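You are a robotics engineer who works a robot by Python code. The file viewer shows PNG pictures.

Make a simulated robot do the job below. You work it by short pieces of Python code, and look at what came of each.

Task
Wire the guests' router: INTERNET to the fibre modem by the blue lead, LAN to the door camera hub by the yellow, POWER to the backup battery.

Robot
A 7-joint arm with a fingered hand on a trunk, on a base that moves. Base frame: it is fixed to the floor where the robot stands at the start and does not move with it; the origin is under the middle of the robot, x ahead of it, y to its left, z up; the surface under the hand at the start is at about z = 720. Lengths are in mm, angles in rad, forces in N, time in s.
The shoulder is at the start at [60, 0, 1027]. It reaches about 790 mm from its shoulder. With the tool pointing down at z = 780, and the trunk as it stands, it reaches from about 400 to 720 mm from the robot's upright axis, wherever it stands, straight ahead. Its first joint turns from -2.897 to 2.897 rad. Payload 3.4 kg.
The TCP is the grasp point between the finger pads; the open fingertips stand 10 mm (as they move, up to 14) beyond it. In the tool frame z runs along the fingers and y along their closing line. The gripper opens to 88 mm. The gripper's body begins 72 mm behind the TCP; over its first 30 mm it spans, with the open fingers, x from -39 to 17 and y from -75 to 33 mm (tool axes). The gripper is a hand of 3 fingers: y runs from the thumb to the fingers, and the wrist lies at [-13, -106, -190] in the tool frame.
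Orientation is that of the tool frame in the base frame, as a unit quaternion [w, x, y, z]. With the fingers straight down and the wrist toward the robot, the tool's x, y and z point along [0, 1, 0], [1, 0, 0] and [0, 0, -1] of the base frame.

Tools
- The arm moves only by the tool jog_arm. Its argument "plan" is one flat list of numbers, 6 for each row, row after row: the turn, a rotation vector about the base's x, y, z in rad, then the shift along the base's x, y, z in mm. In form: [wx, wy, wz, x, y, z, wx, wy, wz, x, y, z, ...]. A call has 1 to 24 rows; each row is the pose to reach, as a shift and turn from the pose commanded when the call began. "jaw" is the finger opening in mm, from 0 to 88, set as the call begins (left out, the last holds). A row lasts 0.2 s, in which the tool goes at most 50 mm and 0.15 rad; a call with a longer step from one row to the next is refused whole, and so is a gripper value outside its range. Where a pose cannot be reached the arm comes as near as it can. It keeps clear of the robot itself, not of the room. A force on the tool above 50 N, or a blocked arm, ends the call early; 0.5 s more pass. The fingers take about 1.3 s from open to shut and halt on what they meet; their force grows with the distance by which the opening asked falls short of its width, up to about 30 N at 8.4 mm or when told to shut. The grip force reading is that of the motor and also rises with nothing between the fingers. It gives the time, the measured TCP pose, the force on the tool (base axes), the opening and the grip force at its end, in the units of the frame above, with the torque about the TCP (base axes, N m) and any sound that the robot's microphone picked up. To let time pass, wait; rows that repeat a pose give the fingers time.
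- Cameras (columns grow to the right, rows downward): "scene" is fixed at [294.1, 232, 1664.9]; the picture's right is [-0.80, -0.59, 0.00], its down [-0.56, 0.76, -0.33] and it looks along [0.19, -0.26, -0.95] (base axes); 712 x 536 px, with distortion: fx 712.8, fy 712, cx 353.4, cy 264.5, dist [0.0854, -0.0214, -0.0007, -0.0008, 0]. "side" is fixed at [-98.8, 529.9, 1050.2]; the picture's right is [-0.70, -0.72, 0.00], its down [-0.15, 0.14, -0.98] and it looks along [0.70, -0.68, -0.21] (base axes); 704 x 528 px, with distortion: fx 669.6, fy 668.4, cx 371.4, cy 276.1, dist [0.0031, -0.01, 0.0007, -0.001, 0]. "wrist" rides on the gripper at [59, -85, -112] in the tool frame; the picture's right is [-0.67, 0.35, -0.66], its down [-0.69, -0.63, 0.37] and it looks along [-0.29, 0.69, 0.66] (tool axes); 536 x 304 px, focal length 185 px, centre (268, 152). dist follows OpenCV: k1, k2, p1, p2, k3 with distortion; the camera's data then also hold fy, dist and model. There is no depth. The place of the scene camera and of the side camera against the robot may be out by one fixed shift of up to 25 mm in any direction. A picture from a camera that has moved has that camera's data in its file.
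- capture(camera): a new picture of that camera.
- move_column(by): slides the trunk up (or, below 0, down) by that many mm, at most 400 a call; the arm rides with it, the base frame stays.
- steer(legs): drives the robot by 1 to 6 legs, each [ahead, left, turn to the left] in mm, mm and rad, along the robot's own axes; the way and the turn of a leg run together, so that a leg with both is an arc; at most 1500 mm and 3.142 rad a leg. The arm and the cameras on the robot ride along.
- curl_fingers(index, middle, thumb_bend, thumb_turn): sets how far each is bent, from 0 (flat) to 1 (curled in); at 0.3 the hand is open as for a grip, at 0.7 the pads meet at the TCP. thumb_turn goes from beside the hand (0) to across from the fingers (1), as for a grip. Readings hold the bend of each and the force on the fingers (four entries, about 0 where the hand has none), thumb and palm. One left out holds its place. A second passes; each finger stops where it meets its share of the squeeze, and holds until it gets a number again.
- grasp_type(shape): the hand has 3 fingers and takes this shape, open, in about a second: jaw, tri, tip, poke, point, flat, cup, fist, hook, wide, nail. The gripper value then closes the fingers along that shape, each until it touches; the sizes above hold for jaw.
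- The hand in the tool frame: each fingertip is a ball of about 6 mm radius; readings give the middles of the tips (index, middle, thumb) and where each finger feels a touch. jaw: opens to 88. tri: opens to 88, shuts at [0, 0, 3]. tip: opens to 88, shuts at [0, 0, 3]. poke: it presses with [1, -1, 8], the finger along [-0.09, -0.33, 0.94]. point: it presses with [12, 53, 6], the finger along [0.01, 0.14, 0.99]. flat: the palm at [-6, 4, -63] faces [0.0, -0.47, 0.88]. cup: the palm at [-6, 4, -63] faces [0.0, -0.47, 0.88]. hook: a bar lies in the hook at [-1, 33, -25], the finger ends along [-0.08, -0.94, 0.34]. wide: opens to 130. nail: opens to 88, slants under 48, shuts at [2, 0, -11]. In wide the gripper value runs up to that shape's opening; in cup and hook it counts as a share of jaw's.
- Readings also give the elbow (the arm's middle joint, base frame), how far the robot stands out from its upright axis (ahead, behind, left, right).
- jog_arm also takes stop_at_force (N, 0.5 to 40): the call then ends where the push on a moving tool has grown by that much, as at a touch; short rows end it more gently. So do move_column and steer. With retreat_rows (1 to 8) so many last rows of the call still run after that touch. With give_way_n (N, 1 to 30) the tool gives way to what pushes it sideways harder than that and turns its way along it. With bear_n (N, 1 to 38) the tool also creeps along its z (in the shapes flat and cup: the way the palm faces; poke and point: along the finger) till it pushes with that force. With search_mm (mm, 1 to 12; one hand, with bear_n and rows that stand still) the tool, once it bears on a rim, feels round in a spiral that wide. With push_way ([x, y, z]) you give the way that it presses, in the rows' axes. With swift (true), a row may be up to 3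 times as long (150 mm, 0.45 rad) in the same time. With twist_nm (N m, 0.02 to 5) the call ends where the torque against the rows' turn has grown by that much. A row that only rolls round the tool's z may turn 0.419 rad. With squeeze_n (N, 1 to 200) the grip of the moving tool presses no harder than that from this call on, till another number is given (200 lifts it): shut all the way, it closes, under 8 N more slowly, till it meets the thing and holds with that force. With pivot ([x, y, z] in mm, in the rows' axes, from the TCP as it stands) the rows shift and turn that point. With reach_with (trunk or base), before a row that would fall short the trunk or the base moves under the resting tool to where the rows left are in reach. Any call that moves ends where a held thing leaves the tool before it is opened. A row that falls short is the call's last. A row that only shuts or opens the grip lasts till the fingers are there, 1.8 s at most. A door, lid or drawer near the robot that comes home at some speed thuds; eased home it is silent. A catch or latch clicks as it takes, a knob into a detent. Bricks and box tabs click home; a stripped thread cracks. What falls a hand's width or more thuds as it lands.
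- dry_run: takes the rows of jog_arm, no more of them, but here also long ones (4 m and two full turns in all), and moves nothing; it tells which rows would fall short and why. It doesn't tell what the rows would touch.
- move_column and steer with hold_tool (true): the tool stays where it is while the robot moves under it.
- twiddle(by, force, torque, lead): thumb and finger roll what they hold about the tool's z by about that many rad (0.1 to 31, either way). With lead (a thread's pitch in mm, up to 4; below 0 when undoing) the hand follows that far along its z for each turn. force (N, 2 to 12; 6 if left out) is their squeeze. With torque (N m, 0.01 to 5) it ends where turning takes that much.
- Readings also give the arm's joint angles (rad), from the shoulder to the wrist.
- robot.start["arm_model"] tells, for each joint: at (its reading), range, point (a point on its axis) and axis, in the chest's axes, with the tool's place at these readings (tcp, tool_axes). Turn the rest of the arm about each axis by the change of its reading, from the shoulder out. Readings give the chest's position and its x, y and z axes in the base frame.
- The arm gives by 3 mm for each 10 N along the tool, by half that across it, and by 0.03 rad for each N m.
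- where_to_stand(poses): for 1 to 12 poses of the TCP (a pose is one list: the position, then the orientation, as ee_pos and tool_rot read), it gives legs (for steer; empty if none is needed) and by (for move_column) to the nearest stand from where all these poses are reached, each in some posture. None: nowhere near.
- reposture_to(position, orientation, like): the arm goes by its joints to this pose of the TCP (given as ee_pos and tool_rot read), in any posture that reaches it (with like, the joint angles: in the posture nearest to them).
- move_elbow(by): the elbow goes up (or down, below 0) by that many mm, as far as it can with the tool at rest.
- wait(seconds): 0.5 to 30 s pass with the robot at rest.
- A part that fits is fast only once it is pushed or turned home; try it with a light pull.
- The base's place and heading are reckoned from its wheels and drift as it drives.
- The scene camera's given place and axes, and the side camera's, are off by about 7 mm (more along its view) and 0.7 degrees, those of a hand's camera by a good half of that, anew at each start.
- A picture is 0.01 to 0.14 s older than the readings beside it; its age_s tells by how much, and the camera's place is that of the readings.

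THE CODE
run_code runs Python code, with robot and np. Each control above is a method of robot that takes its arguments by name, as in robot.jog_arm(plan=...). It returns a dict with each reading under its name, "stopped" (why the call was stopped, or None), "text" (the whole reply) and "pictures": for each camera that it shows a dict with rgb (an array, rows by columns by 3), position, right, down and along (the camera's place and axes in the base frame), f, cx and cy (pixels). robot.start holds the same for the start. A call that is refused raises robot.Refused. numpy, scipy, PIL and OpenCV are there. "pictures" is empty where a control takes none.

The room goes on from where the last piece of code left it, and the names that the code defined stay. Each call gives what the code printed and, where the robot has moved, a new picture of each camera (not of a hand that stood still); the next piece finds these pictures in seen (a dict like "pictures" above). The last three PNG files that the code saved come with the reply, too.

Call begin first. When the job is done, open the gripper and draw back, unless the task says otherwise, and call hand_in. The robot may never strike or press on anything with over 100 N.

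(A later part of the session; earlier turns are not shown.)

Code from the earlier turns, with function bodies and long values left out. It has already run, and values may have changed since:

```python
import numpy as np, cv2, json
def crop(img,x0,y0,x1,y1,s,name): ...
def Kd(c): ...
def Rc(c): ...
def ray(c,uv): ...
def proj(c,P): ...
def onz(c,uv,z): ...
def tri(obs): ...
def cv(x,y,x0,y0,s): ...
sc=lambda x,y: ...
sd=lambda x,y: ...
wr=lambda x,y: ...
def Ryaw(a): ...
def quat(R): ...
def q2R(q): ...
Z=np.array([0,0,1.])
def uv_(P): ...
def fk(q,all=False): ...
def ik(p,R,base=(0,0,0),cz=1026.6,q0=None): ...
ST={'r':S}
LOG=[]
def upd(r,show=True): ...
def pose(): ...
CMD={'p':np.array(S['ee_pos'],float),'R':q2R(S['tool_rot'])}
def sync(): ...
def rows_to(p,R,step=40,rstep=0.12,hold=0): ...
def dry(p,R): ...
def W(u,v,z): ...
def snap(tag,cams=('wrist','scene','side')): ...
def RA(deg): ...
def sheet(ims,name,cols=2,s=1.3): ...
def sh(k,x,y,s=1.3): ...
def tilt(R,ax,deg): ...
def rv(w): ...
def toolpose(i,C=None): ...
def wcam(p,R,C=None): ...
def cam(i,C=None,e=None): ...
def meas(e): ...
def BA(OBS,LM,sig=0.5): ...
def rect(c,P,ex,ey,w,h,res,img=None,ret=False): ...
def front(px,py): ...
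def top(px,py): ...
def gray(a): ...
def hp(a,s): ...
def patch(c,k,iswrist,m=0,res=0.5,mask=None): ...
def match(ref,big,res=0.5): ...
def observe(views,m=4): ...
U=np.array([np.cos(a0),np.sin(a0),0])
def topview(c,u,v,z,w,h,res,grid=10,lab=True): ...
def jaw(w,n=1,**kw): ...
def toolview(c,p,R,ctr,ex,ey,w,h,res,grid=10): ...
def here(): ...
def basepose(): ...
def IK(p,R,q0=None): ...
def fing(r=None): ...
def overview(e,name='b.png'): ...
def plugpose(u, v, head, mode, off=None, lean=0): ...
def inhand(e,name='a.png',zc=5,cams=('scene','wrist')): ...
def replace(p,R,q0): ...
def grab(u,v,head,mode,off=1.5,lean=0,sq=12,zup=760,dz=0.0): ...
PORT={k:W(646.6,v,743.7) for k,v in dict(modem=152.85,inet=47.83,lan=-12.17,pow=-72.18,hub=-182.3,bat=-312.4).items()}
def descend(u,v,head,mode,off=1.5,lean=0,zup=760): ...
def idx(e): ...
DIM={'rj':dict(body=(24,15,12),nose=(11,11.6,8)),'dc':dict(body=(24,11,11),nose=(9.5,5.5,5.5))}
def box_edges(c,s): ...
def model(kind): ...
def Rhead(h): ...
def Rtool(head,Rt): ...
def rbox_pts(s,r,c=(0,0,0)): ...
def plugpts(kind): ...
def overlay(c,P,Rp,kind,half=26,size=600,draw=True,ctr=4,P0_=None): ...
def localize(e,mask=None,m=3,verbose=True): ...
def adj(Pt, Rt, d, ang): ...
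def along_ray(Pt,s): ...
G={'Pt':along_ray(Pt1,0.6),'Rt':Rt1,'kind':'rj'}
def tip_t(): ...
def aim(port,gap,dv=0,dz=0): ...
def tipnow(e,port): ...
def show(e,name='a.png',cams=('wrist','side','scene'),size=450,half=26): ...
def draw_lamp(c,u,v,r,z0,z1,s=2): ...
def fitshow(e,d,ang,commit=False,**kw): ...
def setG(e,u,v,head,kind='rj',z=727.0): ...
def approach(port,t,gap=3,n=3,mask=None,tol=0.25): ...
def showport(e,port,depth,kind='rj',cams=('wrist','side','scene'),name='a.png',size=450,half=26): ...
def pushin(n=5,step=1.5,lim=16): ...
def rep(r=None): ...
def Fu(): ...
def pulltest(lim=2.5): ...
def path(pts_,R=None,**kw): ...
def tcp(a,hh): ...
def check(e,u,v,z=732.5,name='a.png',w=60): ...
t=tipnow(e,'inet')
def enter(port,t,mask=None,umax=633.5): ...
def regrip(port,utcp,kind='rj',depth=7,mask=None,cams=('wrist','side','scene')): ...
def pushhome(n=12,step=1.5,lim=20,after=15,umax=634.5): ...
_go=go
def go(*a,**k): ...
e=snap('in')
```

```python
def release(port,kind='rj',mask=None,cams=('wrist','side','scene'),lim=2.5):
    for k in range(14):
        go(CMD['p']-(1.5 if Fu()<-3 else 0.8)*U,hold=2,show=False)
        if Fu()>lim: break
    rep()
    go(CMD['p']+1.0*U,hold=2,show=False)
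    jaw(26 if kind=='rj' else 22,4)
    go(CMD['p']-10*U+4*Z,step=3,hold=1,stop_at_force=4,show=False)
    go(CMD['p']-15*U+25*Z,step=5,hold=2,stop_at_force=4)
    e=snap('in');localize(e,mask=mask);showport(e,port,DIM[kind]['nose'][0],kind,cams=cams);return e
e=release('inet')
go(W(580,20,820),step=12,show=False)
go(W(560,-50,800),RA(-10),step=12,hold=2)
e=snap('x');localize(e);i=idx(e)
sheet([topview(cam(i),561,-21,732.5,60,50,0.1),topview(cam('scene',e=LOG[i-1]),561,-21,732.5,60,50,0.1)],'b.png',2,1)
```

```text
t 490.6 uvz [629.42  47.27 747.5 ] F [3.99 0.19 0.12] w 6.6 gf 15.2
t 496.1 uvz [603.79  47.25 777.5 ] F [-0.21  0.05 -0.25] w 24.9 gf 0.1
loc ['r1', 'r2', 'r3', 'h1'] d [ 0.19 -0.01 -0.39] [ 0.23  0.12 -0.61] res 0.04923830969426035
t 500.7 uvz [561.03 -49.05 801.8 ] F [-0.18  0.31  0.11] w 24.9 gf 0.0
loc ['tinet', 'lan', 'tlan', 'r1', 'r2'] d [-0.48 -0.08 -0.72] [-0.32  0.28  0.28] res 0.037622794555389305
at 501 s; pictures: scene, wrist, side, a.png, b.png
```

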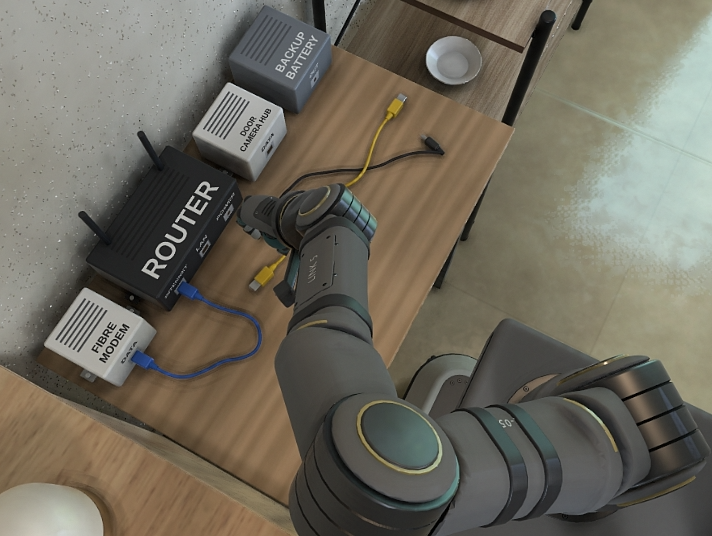

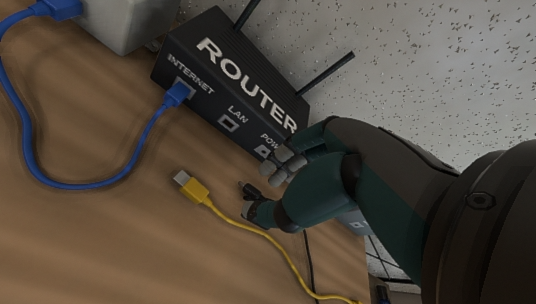

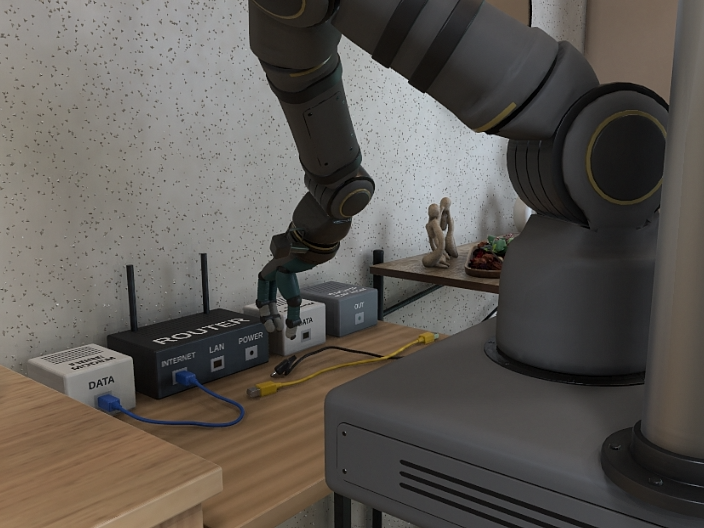

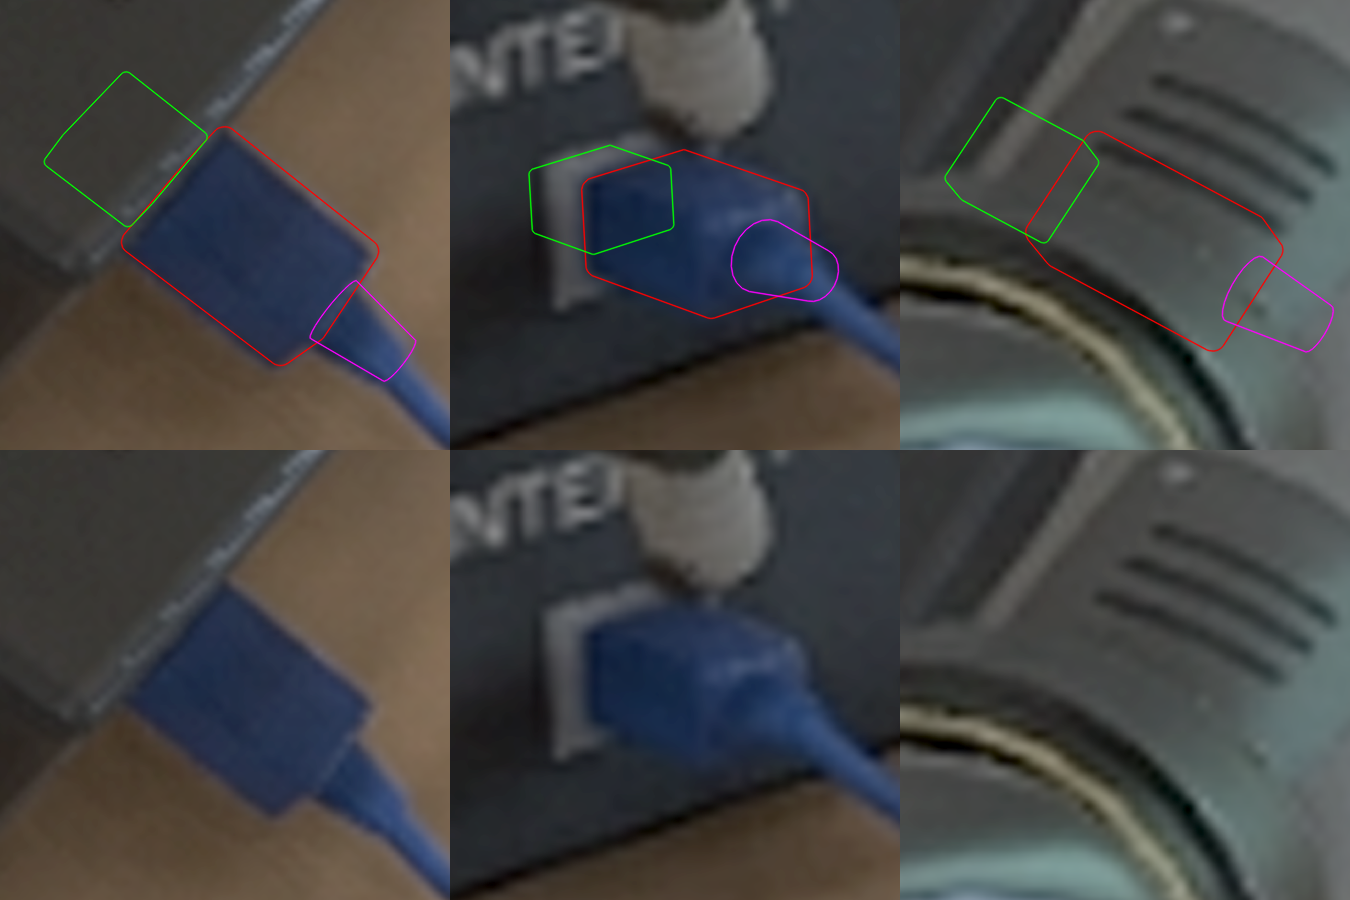

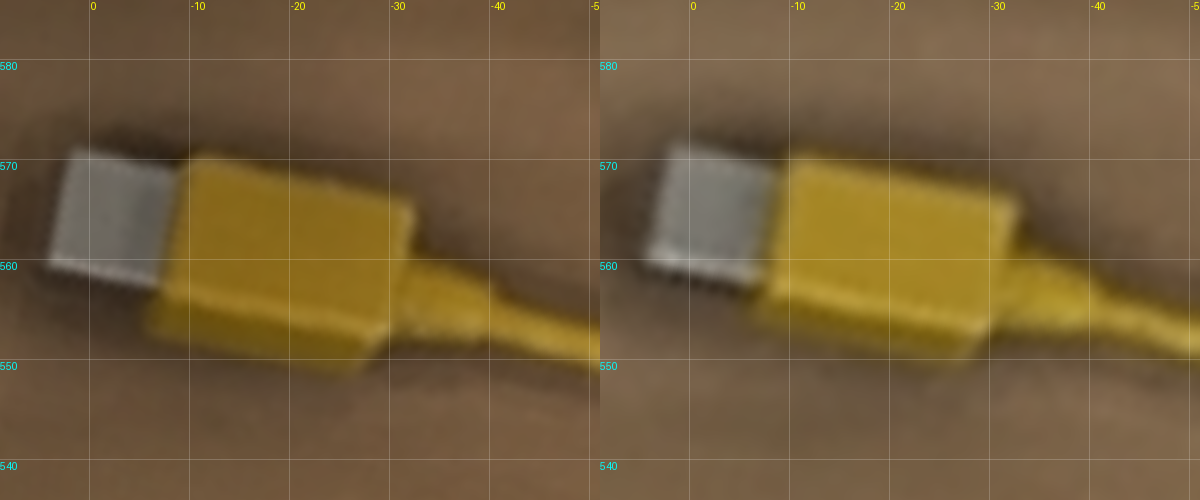

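```python
print(ST['r']['joint angles'])
jaw(30,3)
e0=descend(561.4,-19.8,78.5,'B',off=1,lean=4);localize(e0);print(e0['q'])
check(e0,561,-20)
```

```text
[-0.852, 0.92, -1.155, 2.227, -1.063, -0.661, 1.576]
STOP: stopped in row 11: the force on the tool changed by as much as was asked; the commanded pose now lies on the row's line, as far along as the tool got
t 507.2 uvz [562.88 -19.94 730.3 ] F [ 0.79 -0.91  1.3 ] w 27.9 gf 0.0
   tips [[5.3, 20.3, 2.3], [-9.2, 20.6, 3.3], [0.2, -21.2, 2.3]] ff [0.0, 1.3, 0.0, 0.0, 0.1, 0.1] touch [None, [-13.1, 19.4, 9.3], None]
loc ['tinet', 'lan', 'tlan'] d [-0.07  0.81  0.23] [-0.38 -0.09  0.33] res 0.04218043458570264
[-0.81  1.12 -0.97  2.17 -0.74 -0.72  1.51]
at 507 s; pictures: scene, wrist, side, a.png
```

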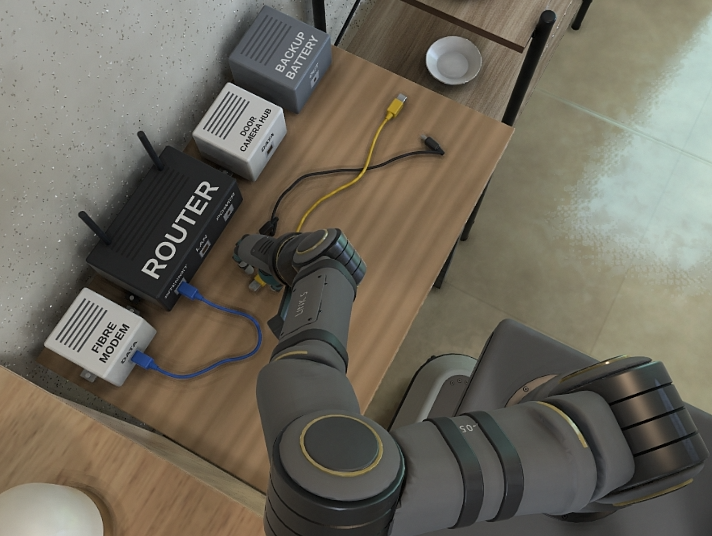

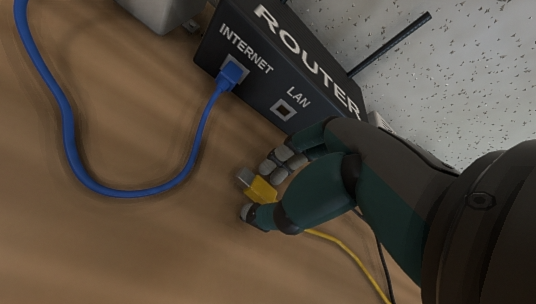

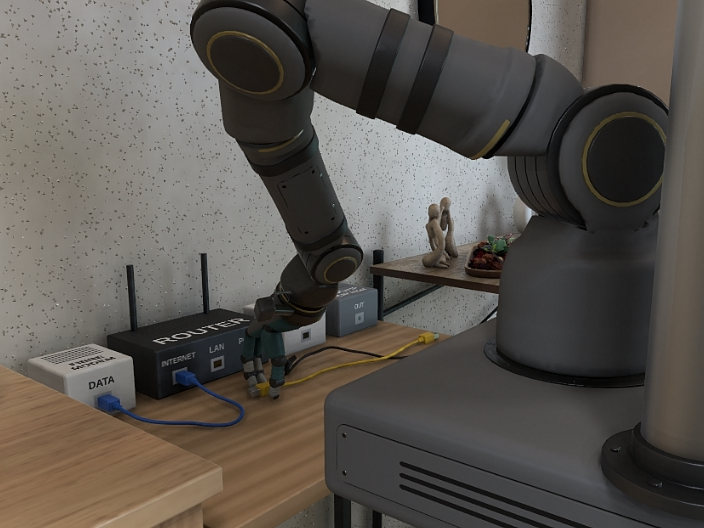

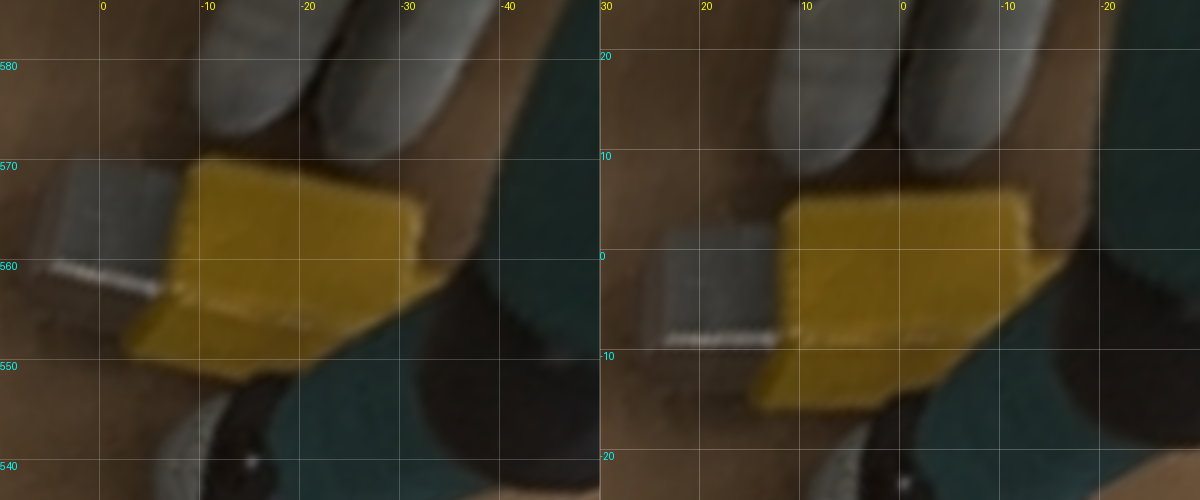

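```python
setG(e0,561.2,-19.8,78.5)
r=jaw(0,4,squeeze_n=12);rep();fing()
go(CMD['p']+20*Z,step=3,show=False)
go(W(572,-10,768),Rtool(40,G['Rt']),step=6,rstep=0.07,hold=2);fing()
e=snap('side-on');localize(e);print(e['q'])
fitshow(e,[-0.9,0.5,-0.5],[0,1,0],commit=True,cams=('wrist','side'),size=620)
```

```text
Pt [-1.14 -1.5   3.08]
t 508.7 uvz [561.12 -20.32 729.8 ] F [0.18 0.01 0.89] w 11.6 gf 11.9
   tips [[4.7, 13.3, 2.6], [-8.6, 12.5, 2.9], [0.0, -9.9, 1.4]] ff [6.5, 4.8, 0.1, 0.0, 11.0, 0.0] touch [[4.9, 9.0, 2.7], [-9.5, 9.3, 3.5], [0.5, -5.8, 1.5]]
t 512.9 uvz [570.75  -7.78 767.9 ] F [-0.33 -0.28  0.22] w 10.6 gf 11.9
   tips [[4.7, 13.3, 2.6], [-8.6, 12.5, 2.9], [0.0, -9.9, 1.4]] ff [6.6, 4.0, 0.0, 0.1, 10.5, 0.0] touch [[4.7, 8.1, 3.0], [-9.3, 9.1, 3.1], [-0.4, -5.9, 3.0]]
loc ['tinet', 'lan', 'tlan', 'pow', 'tpow', 'r1', 'r2', 'r3'] d [ 0.27  0.06 -0.25] [-0.48  0.3  -0.21] res 0.06657182142305373
[-0.77  0.78 -0.73  2.09 -0.77  0.12  1.95]
at 513 s; pictures: scene, wrist, side, a.png
```

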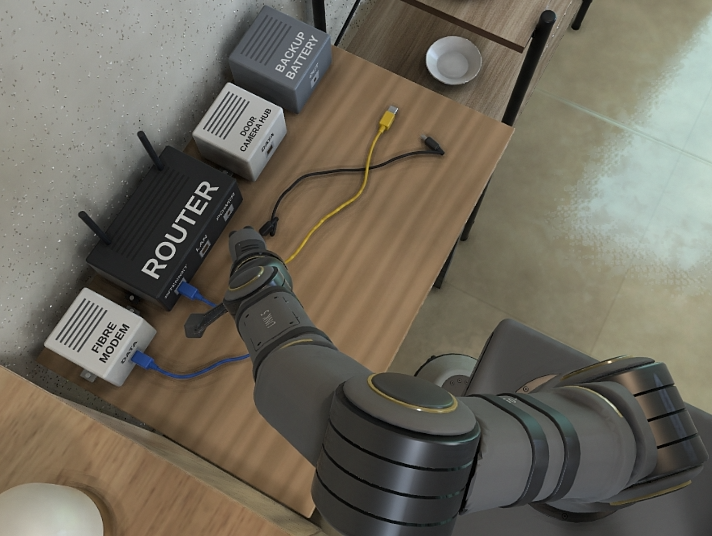

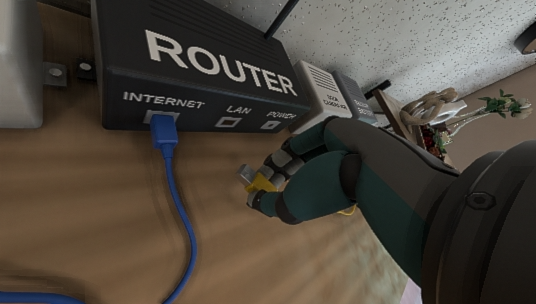

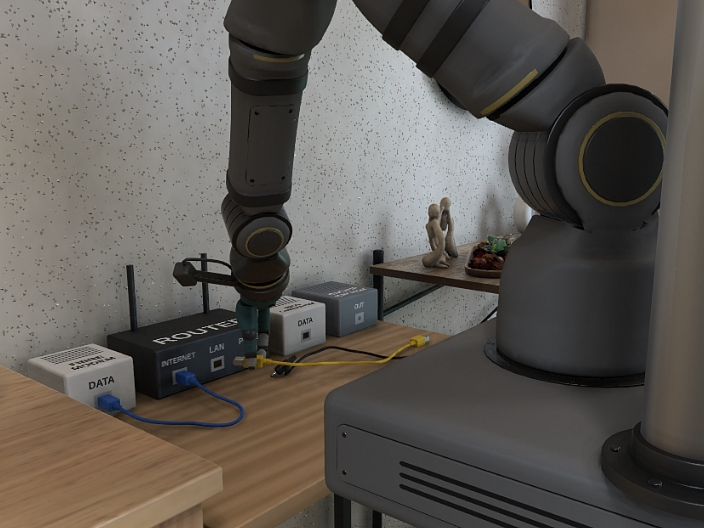

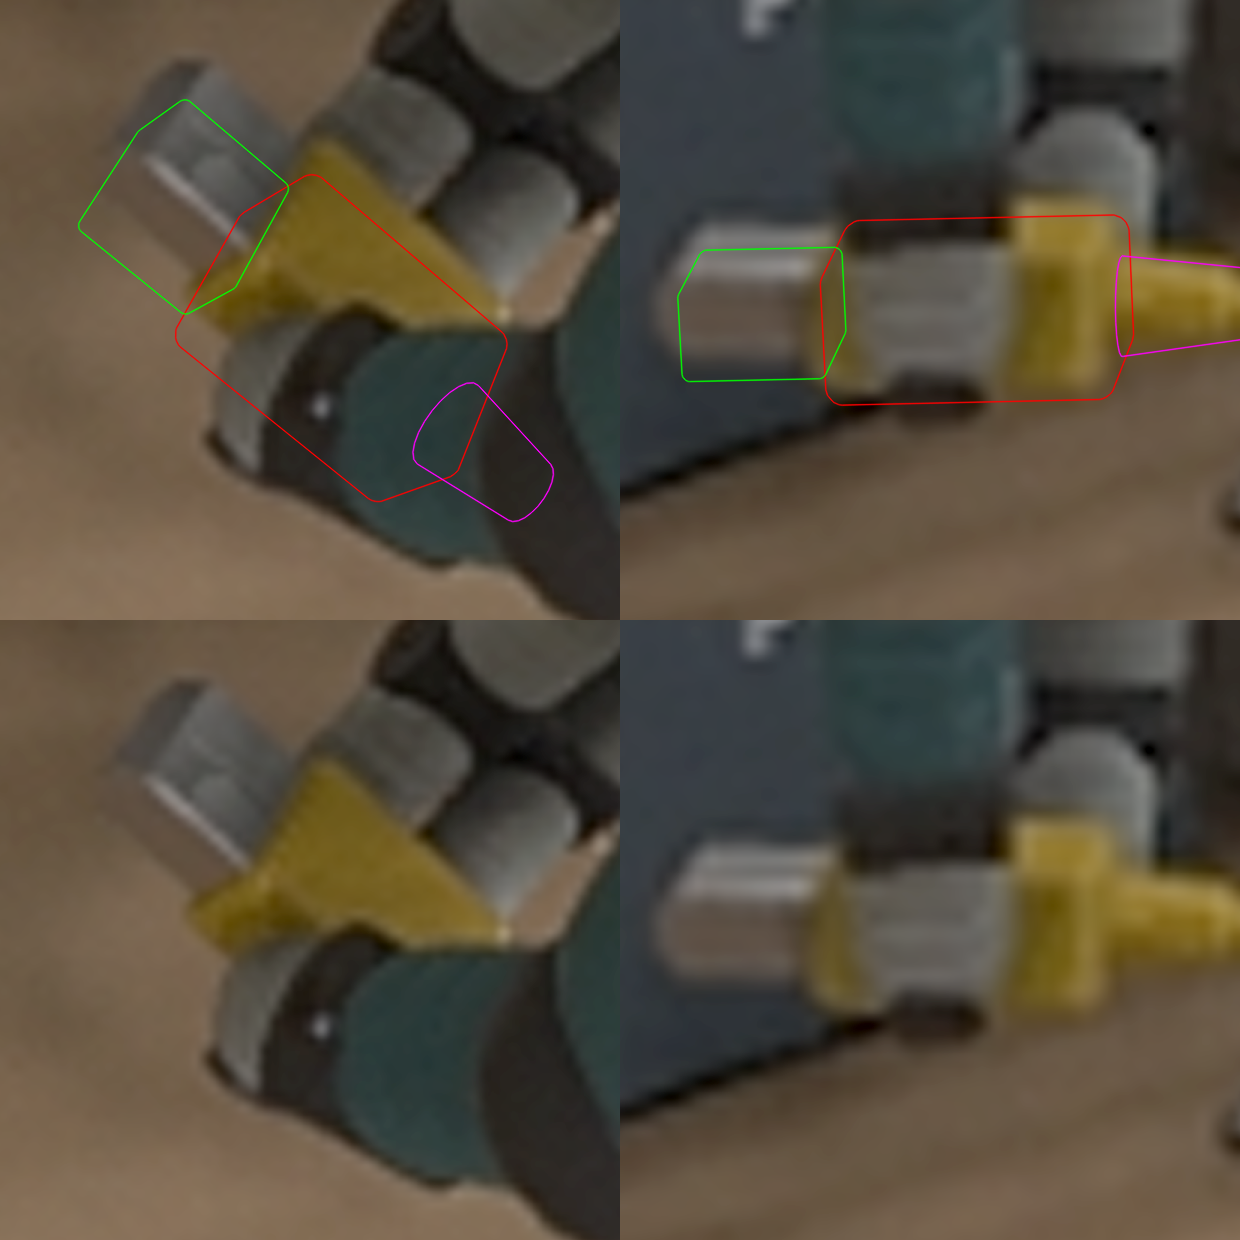

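```python
fitshow(e,[1.3,-2.8,0.2],[0,-1.2,-1.2],commit=True,cams=('wrist','side'),size=620)
```

```text
at 513 s; pictures: a.png
```

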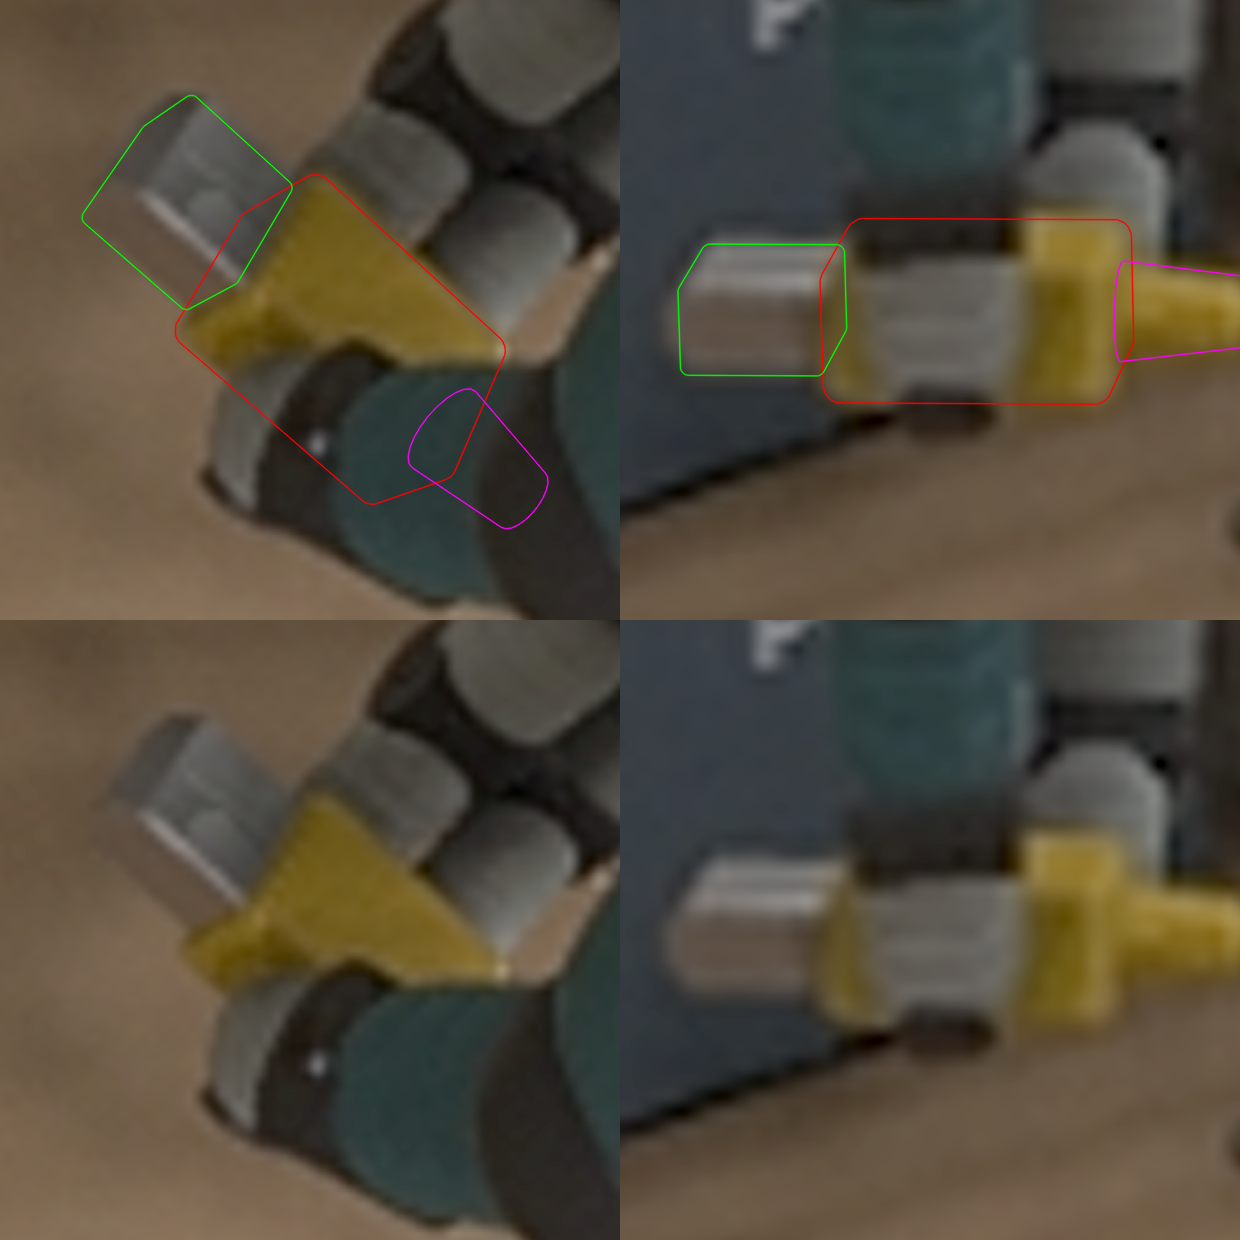

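```python
fitshow(e,[0,0,0.4],[0,0,-0.6],commit=True)
p,R=aim('lan',32);go(p,R,step=5,rstep=0.06,hold=2,stop_at_force=4);fing()
e=snap('pre');localize(e);t=tipnow(e,'lan');show(e);print(e['q'])
```

```text
t 515.9 uvz [589.43 -10.66 746.1 ] F [0.27 0.07 0.02] w 10.8 gf 11.3
   tips [[5.2, 11.8, 2.4], [-9.6, 12.1, 2.6], [0.0, -9.9, 1.4]] ff [6.6, 4.3, 0.0, 0.1, 10.8, 0.0] touch [[4.7, 8.9, 3.4], [-9.0, 8.7, 2.1], [0.1, -6.8, 2.7]]
loc ['r2', 'r3'] d [-0.43  0.24 -0.04] [-0.39 -0.05  0.29] res 0.03201231735309307
tip-port uvz [-33.8    1.49  -0.68] rpy deg [ 0.36 -0.1  -0.01]
[-0.55  0.93 -0.48  1.68 -0.4   0.72  2.13]
at 516 s; pictures: scene, wrist, side, a.png
```

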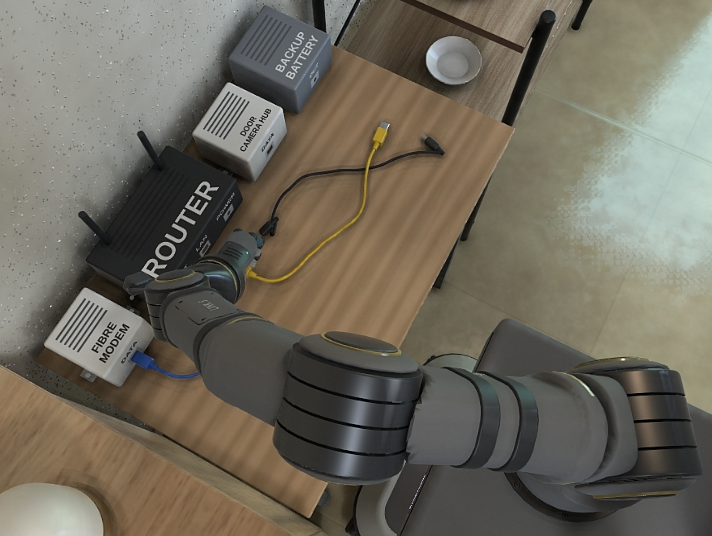

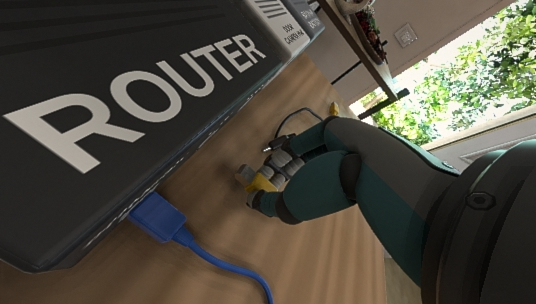

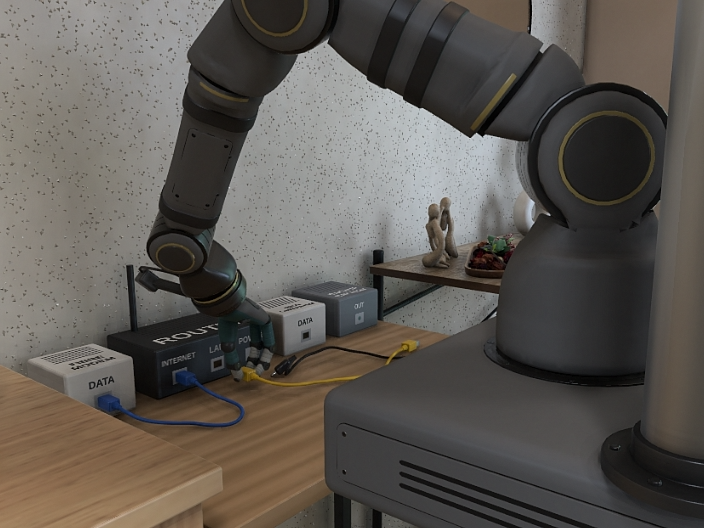

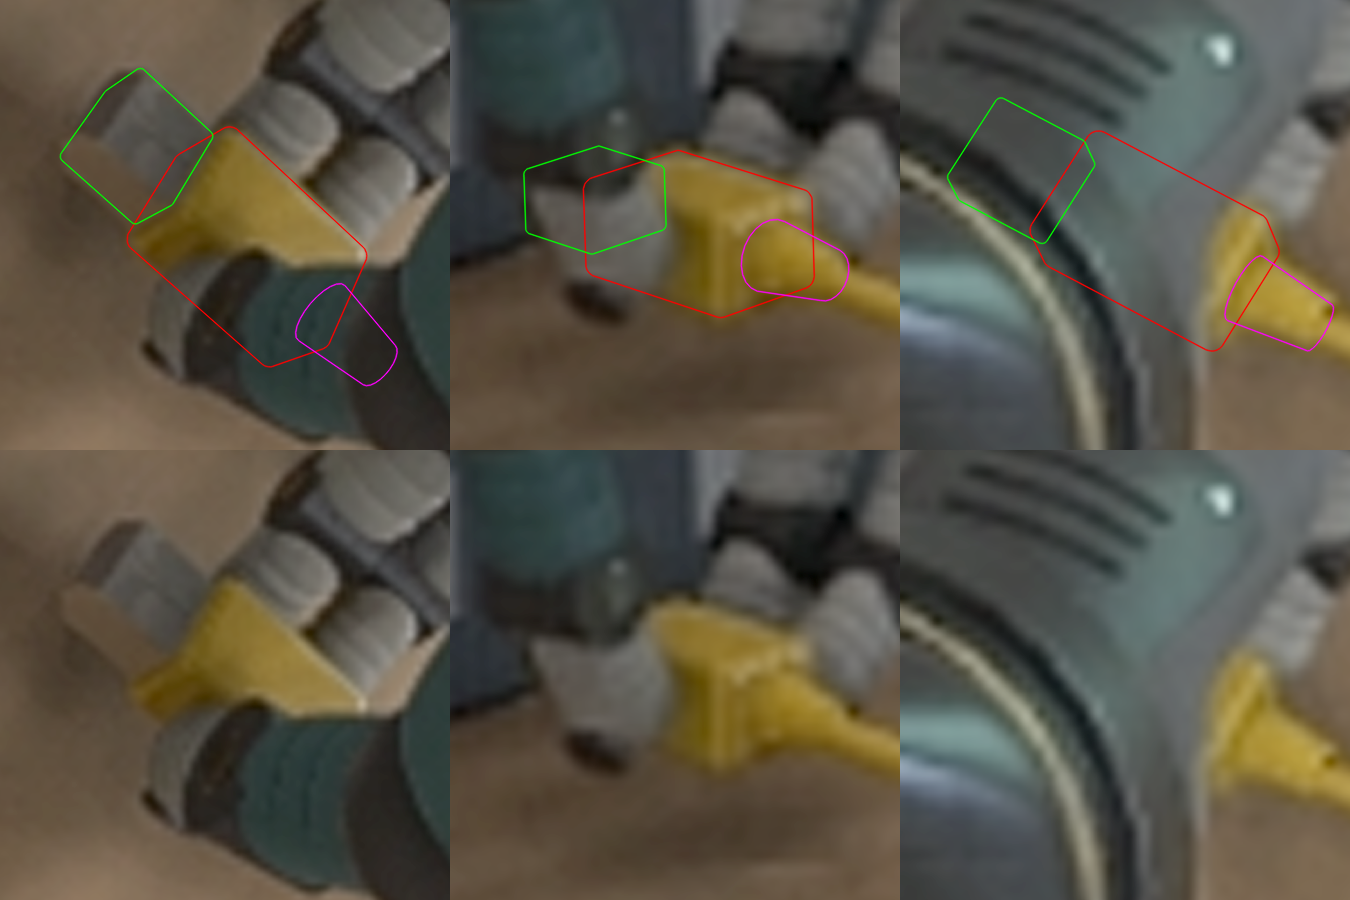

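```python
e=enter('lan',t)
```

```text
loc ['r1', 'r2', 'r3'] d [ 0.15 -0.17  0.26] [-0.59 -0.03  0.12] res 0.073643358391422
tip-port uvz [-2.42 -0.57 -0.24] rpy deg [ 0.33 -0.08  0.06]
loc ['r1', 'r2', 'r3'] d [-0.24  0.16 -0.05] [-0.57 -0.02  0.11] res 0.06526055820296506
tip-port uvz [-2.72 -0.22  0.45] rpy deg [ 0.32 -0.14  0.04]
loc ['r1', 'r2', 'r3'] d [-0.05 -0.27 -0.33] [-0.24  0.07 -0.11] res 0.05558517481691184
tip-port uvz [-2.69  0.43  0.05] rpy deg [ 0.32 -0.12  0.04]
t 521.0 uvz [622.5  -10.82 746.6 ] F [ 0.27 -0.39  0.2 ] w 11.1 gf 11.4
t 522.0 uvz [621.93 -12.06 747.3 ] F [-1.27 -0.45 -0.47] w 11.1 gf 11.6
t 523.0 uvz [625.06 -10.56 747.2 ] F [-2.42 -1.36 -0.1 ] w 11.1 gf 11.7
t 524.0 uvz [628.01 -10.34 747.9 ] F [-4.6  -0.92 -0.48] w 11.1 gf 11.9
t 525.0 uvz [629.78 -11.49 749.2 ] F [-3.71 -1.34 -0.42] w 11.1 gf 11.6
t 526.0 uvz [630.68 -10.8  747.5 ] F [-5.47 -1.5  -0.35] w 11.1 gf 12.0
t 527.0 uvz [630.78 -10.81 745.5 ] F [-7.92 -2.05  0.73] w 11.2 gf 11.7
   tips [[5.2, 11.8, 2.4], [-9.6, 12.1, 2.6], [-1.4, -10.4, 2.6]] ff [7.6, 5.2, 0.0, 0.0, 10.9, 0.0] touch [[5.8, 9.4, 2.7], [-8.8, 8.2, 3.2], [-1.2, -7.1, 3.3]]
loc ['r1', 'r3'] d [ 0.39 -0.84  0.43] [ 0.19 -0.01  0.16] res 0.012452132843407071
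tip-port uvz [ 8.06 -0.55 -0.4 ] rpy deg [ 0.28  0.04 -0.2 ]
at 527 s; pictures: scene, wrist, side, a.png
```

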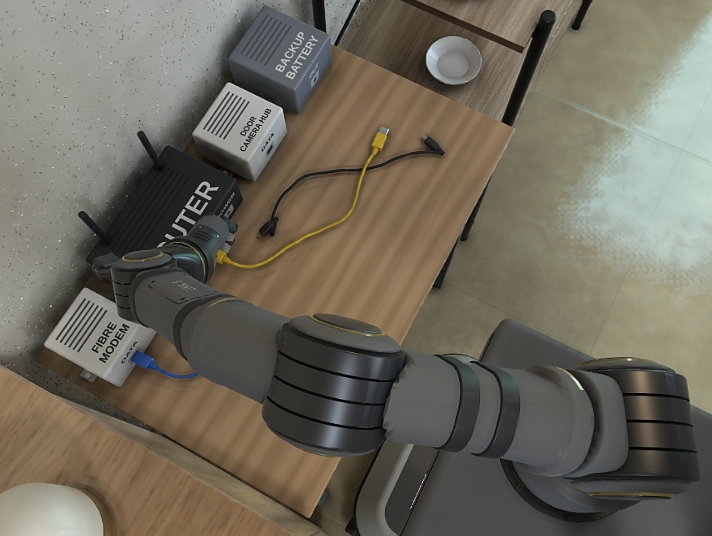

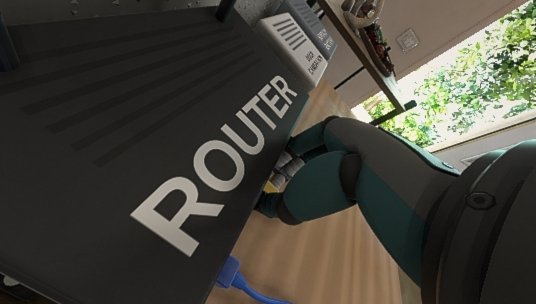

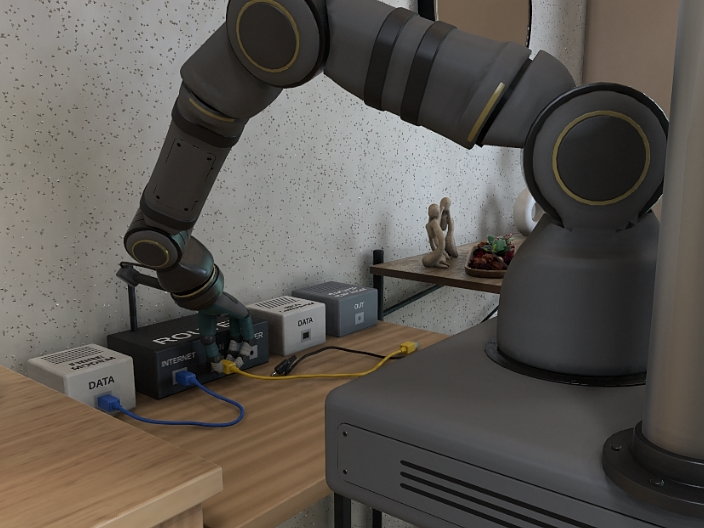

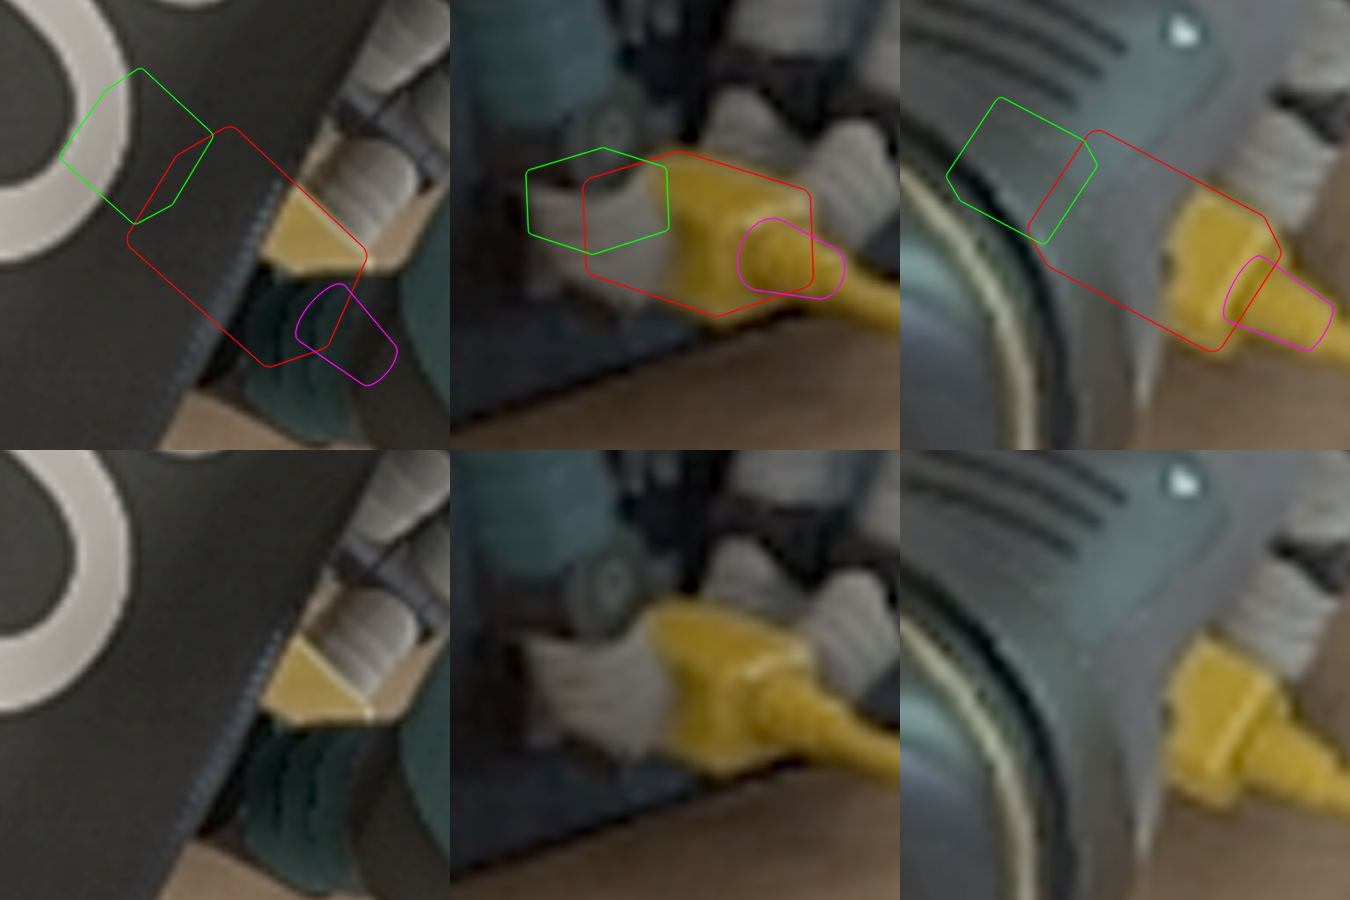

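```python
e=regrip('lan',625)
```

```text
t 533.0 uvz [624.36 -11.27 745.5 ] F [ 0.16 -0.27 -0.08] w 25.8 gf 0.1
loc ['r1', 'r2', 'r3'] d [-0.12 -0.04 -0.27] [-0.31  0.04 -0.08] res 0.047756057956476645
tcp-port [-22.52   1.28   2.38]
at 533 s; pictures: scene, wrist, side, a.png
```

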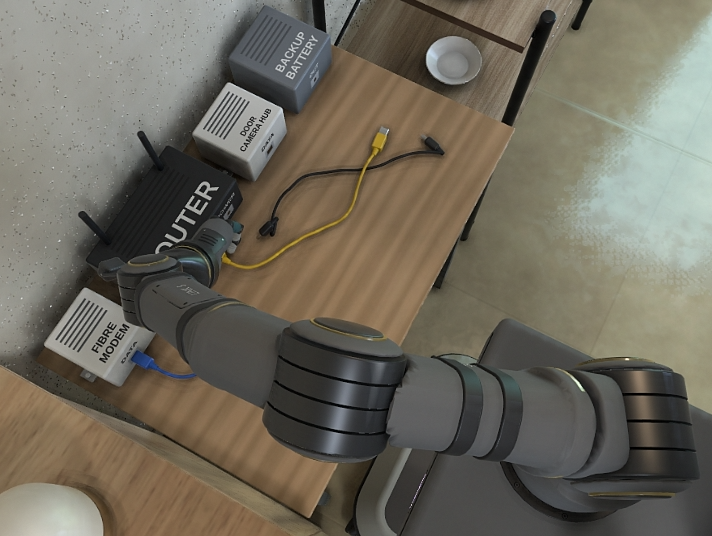

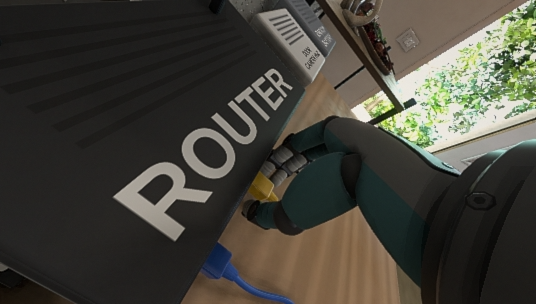

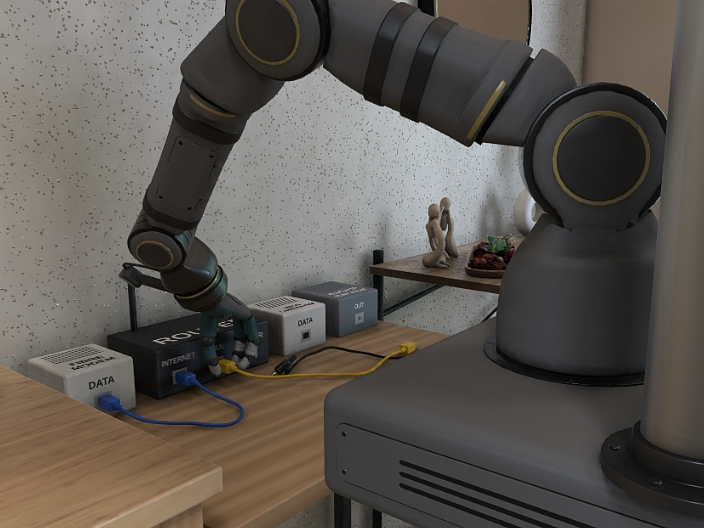

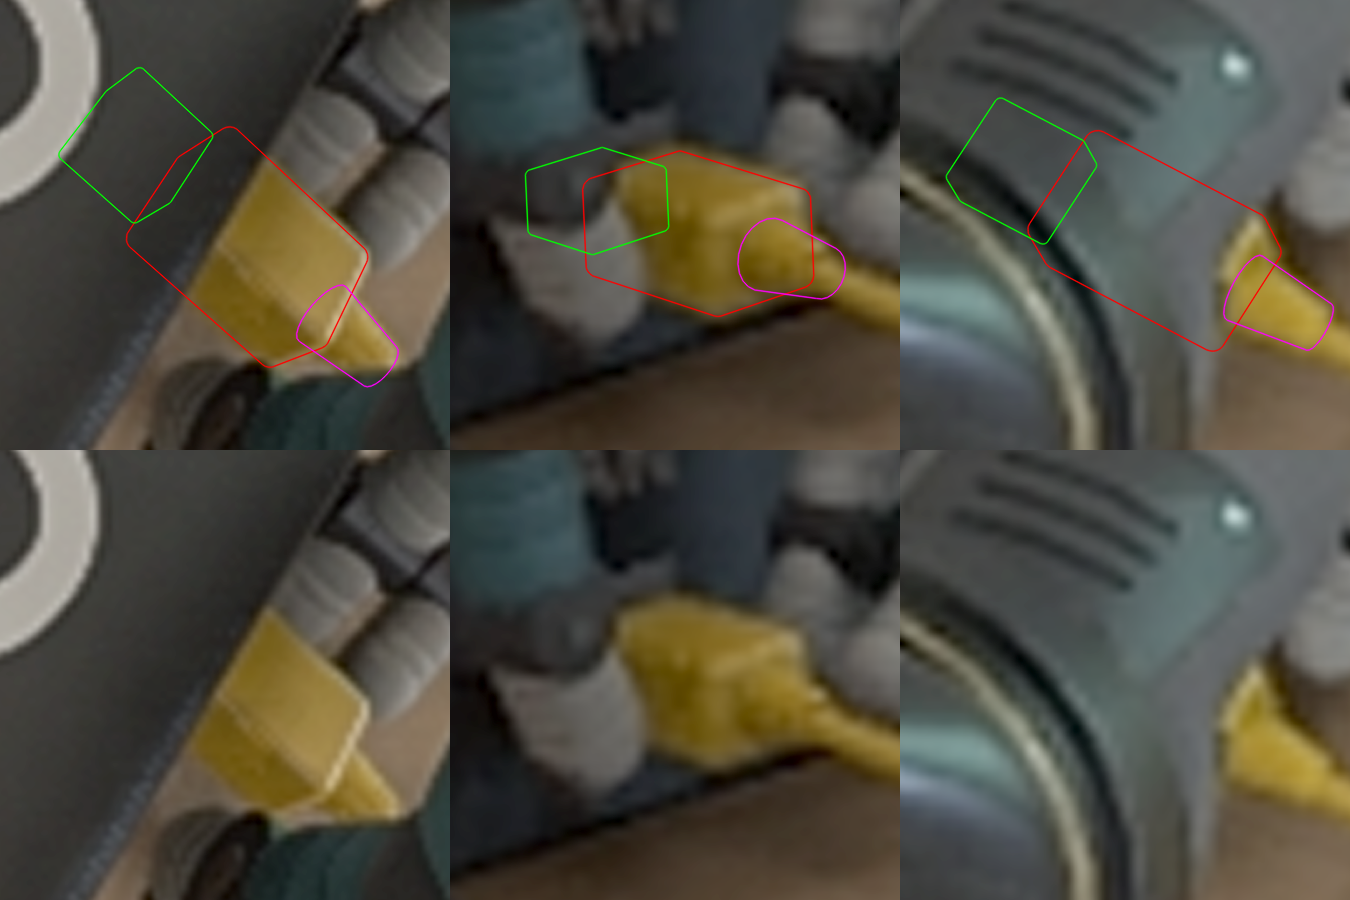

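```python
go(CMD['p']+W(0.3,-1.0,0.5),hold=1)
r=jaw(0,4,squeeze_n=15);rep();fing()
s=pushhome();print('snapped',s)
if s: e=release('lan')
else:
    e=snap('in');localize(e);showport(e,'lan',12)
```

```text
t 533.5 uvz [625.05 -10.66 747.7 ] F [ 0.44  0.24 -0.1 ] w 25.8 gf 0.1
t 535.3 uvz [625.28 -11.19 747.8 ] F [-0.09 -1.2   0.03] w 10.9 gf 14.5
   tips [[3.3, 10.7, 4.6], [-8.8, 9.1, 3.4], [-0.7, -10.9, 2.4]] ff [9.6, 4.6, 0.0, 0.0, 12.6, 0.1] touch [[3.5, 7.8, 3.6], [-8.2, 6.8, 2.7], [-0.2, -8.1, 2.3]]
t 536.3 uvz [625.54 -12.23 747.4 ] F [-2.33 -0.76 -0.16] w 10.9 gf 14.8
t 537.3 uvz [627.11 -11.84 747.8 ] F [-6.28 -1.53 -0.01] w 10.8 gf 14.5
t 538.3 uvz [625.95 -12.19 746.9 ] F [-7.79 -1.95  0.63] w 10.8 gf 14.6
t 539.3 uvz [626.06 -12.1  747.2 ] F [-8.45 -2.21 -0.4 ] w 10.8 gf 15.1
t 540.5 uvz [628.4  -13.52 748.  ] F [-10.69  -2.01  -0.31] w 10.3 gf 14.6
t 541.5 uvz [628.74 -13.97 747.6 ] F [-11.38  -2.29   0.37] w 10.1 gf 14.9
t 542.5 uvz [632.58 -13.17 747.1 ] F [-9.56 -1.53 -0.23] w 10.2 gf 15.0 heard: snap
t 543.5 uvz [633.02 -12.93 747.  ] F [-12.17  -1.66   0.23] w 10.6 gf 15.6
t 544.5 uvz [634.01 -11.54 746.7 ] F [-15.99  -1.47   0.14] w 10.2 gf 15.0
   tips [[5.4, 9.3, 3.4], [-9.8, 11.4, 2.5], [-1.4, -11.9, 1.1]] ff [11.8, 4.2, 0.0, 0.0, 12.7, 0.0] touch [[6.3, 7.2, 3.6], [-10.4, 7.3, 3.4], [-0.4, -7.9, 1.8]]
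snapped True
t 550.2 uvz [630.75 -12.52 747.7 ] F [ 2.74 -1.86 -0.28] w 9.9 gf 15.1
t 556.4 uvz [604.32 -11.73 776.3 ] F [-0.78 -0.09  0.25] w 26.0 gf 0.1
loc ['r1', 'r2', 'r3', 'h1'] d [ 0.57 -0.26 -0.03] [-0.36  0.04 -0.03] res 0.05039904782938721
at 556 s; pictures: scene, wrist, side, a.png
```

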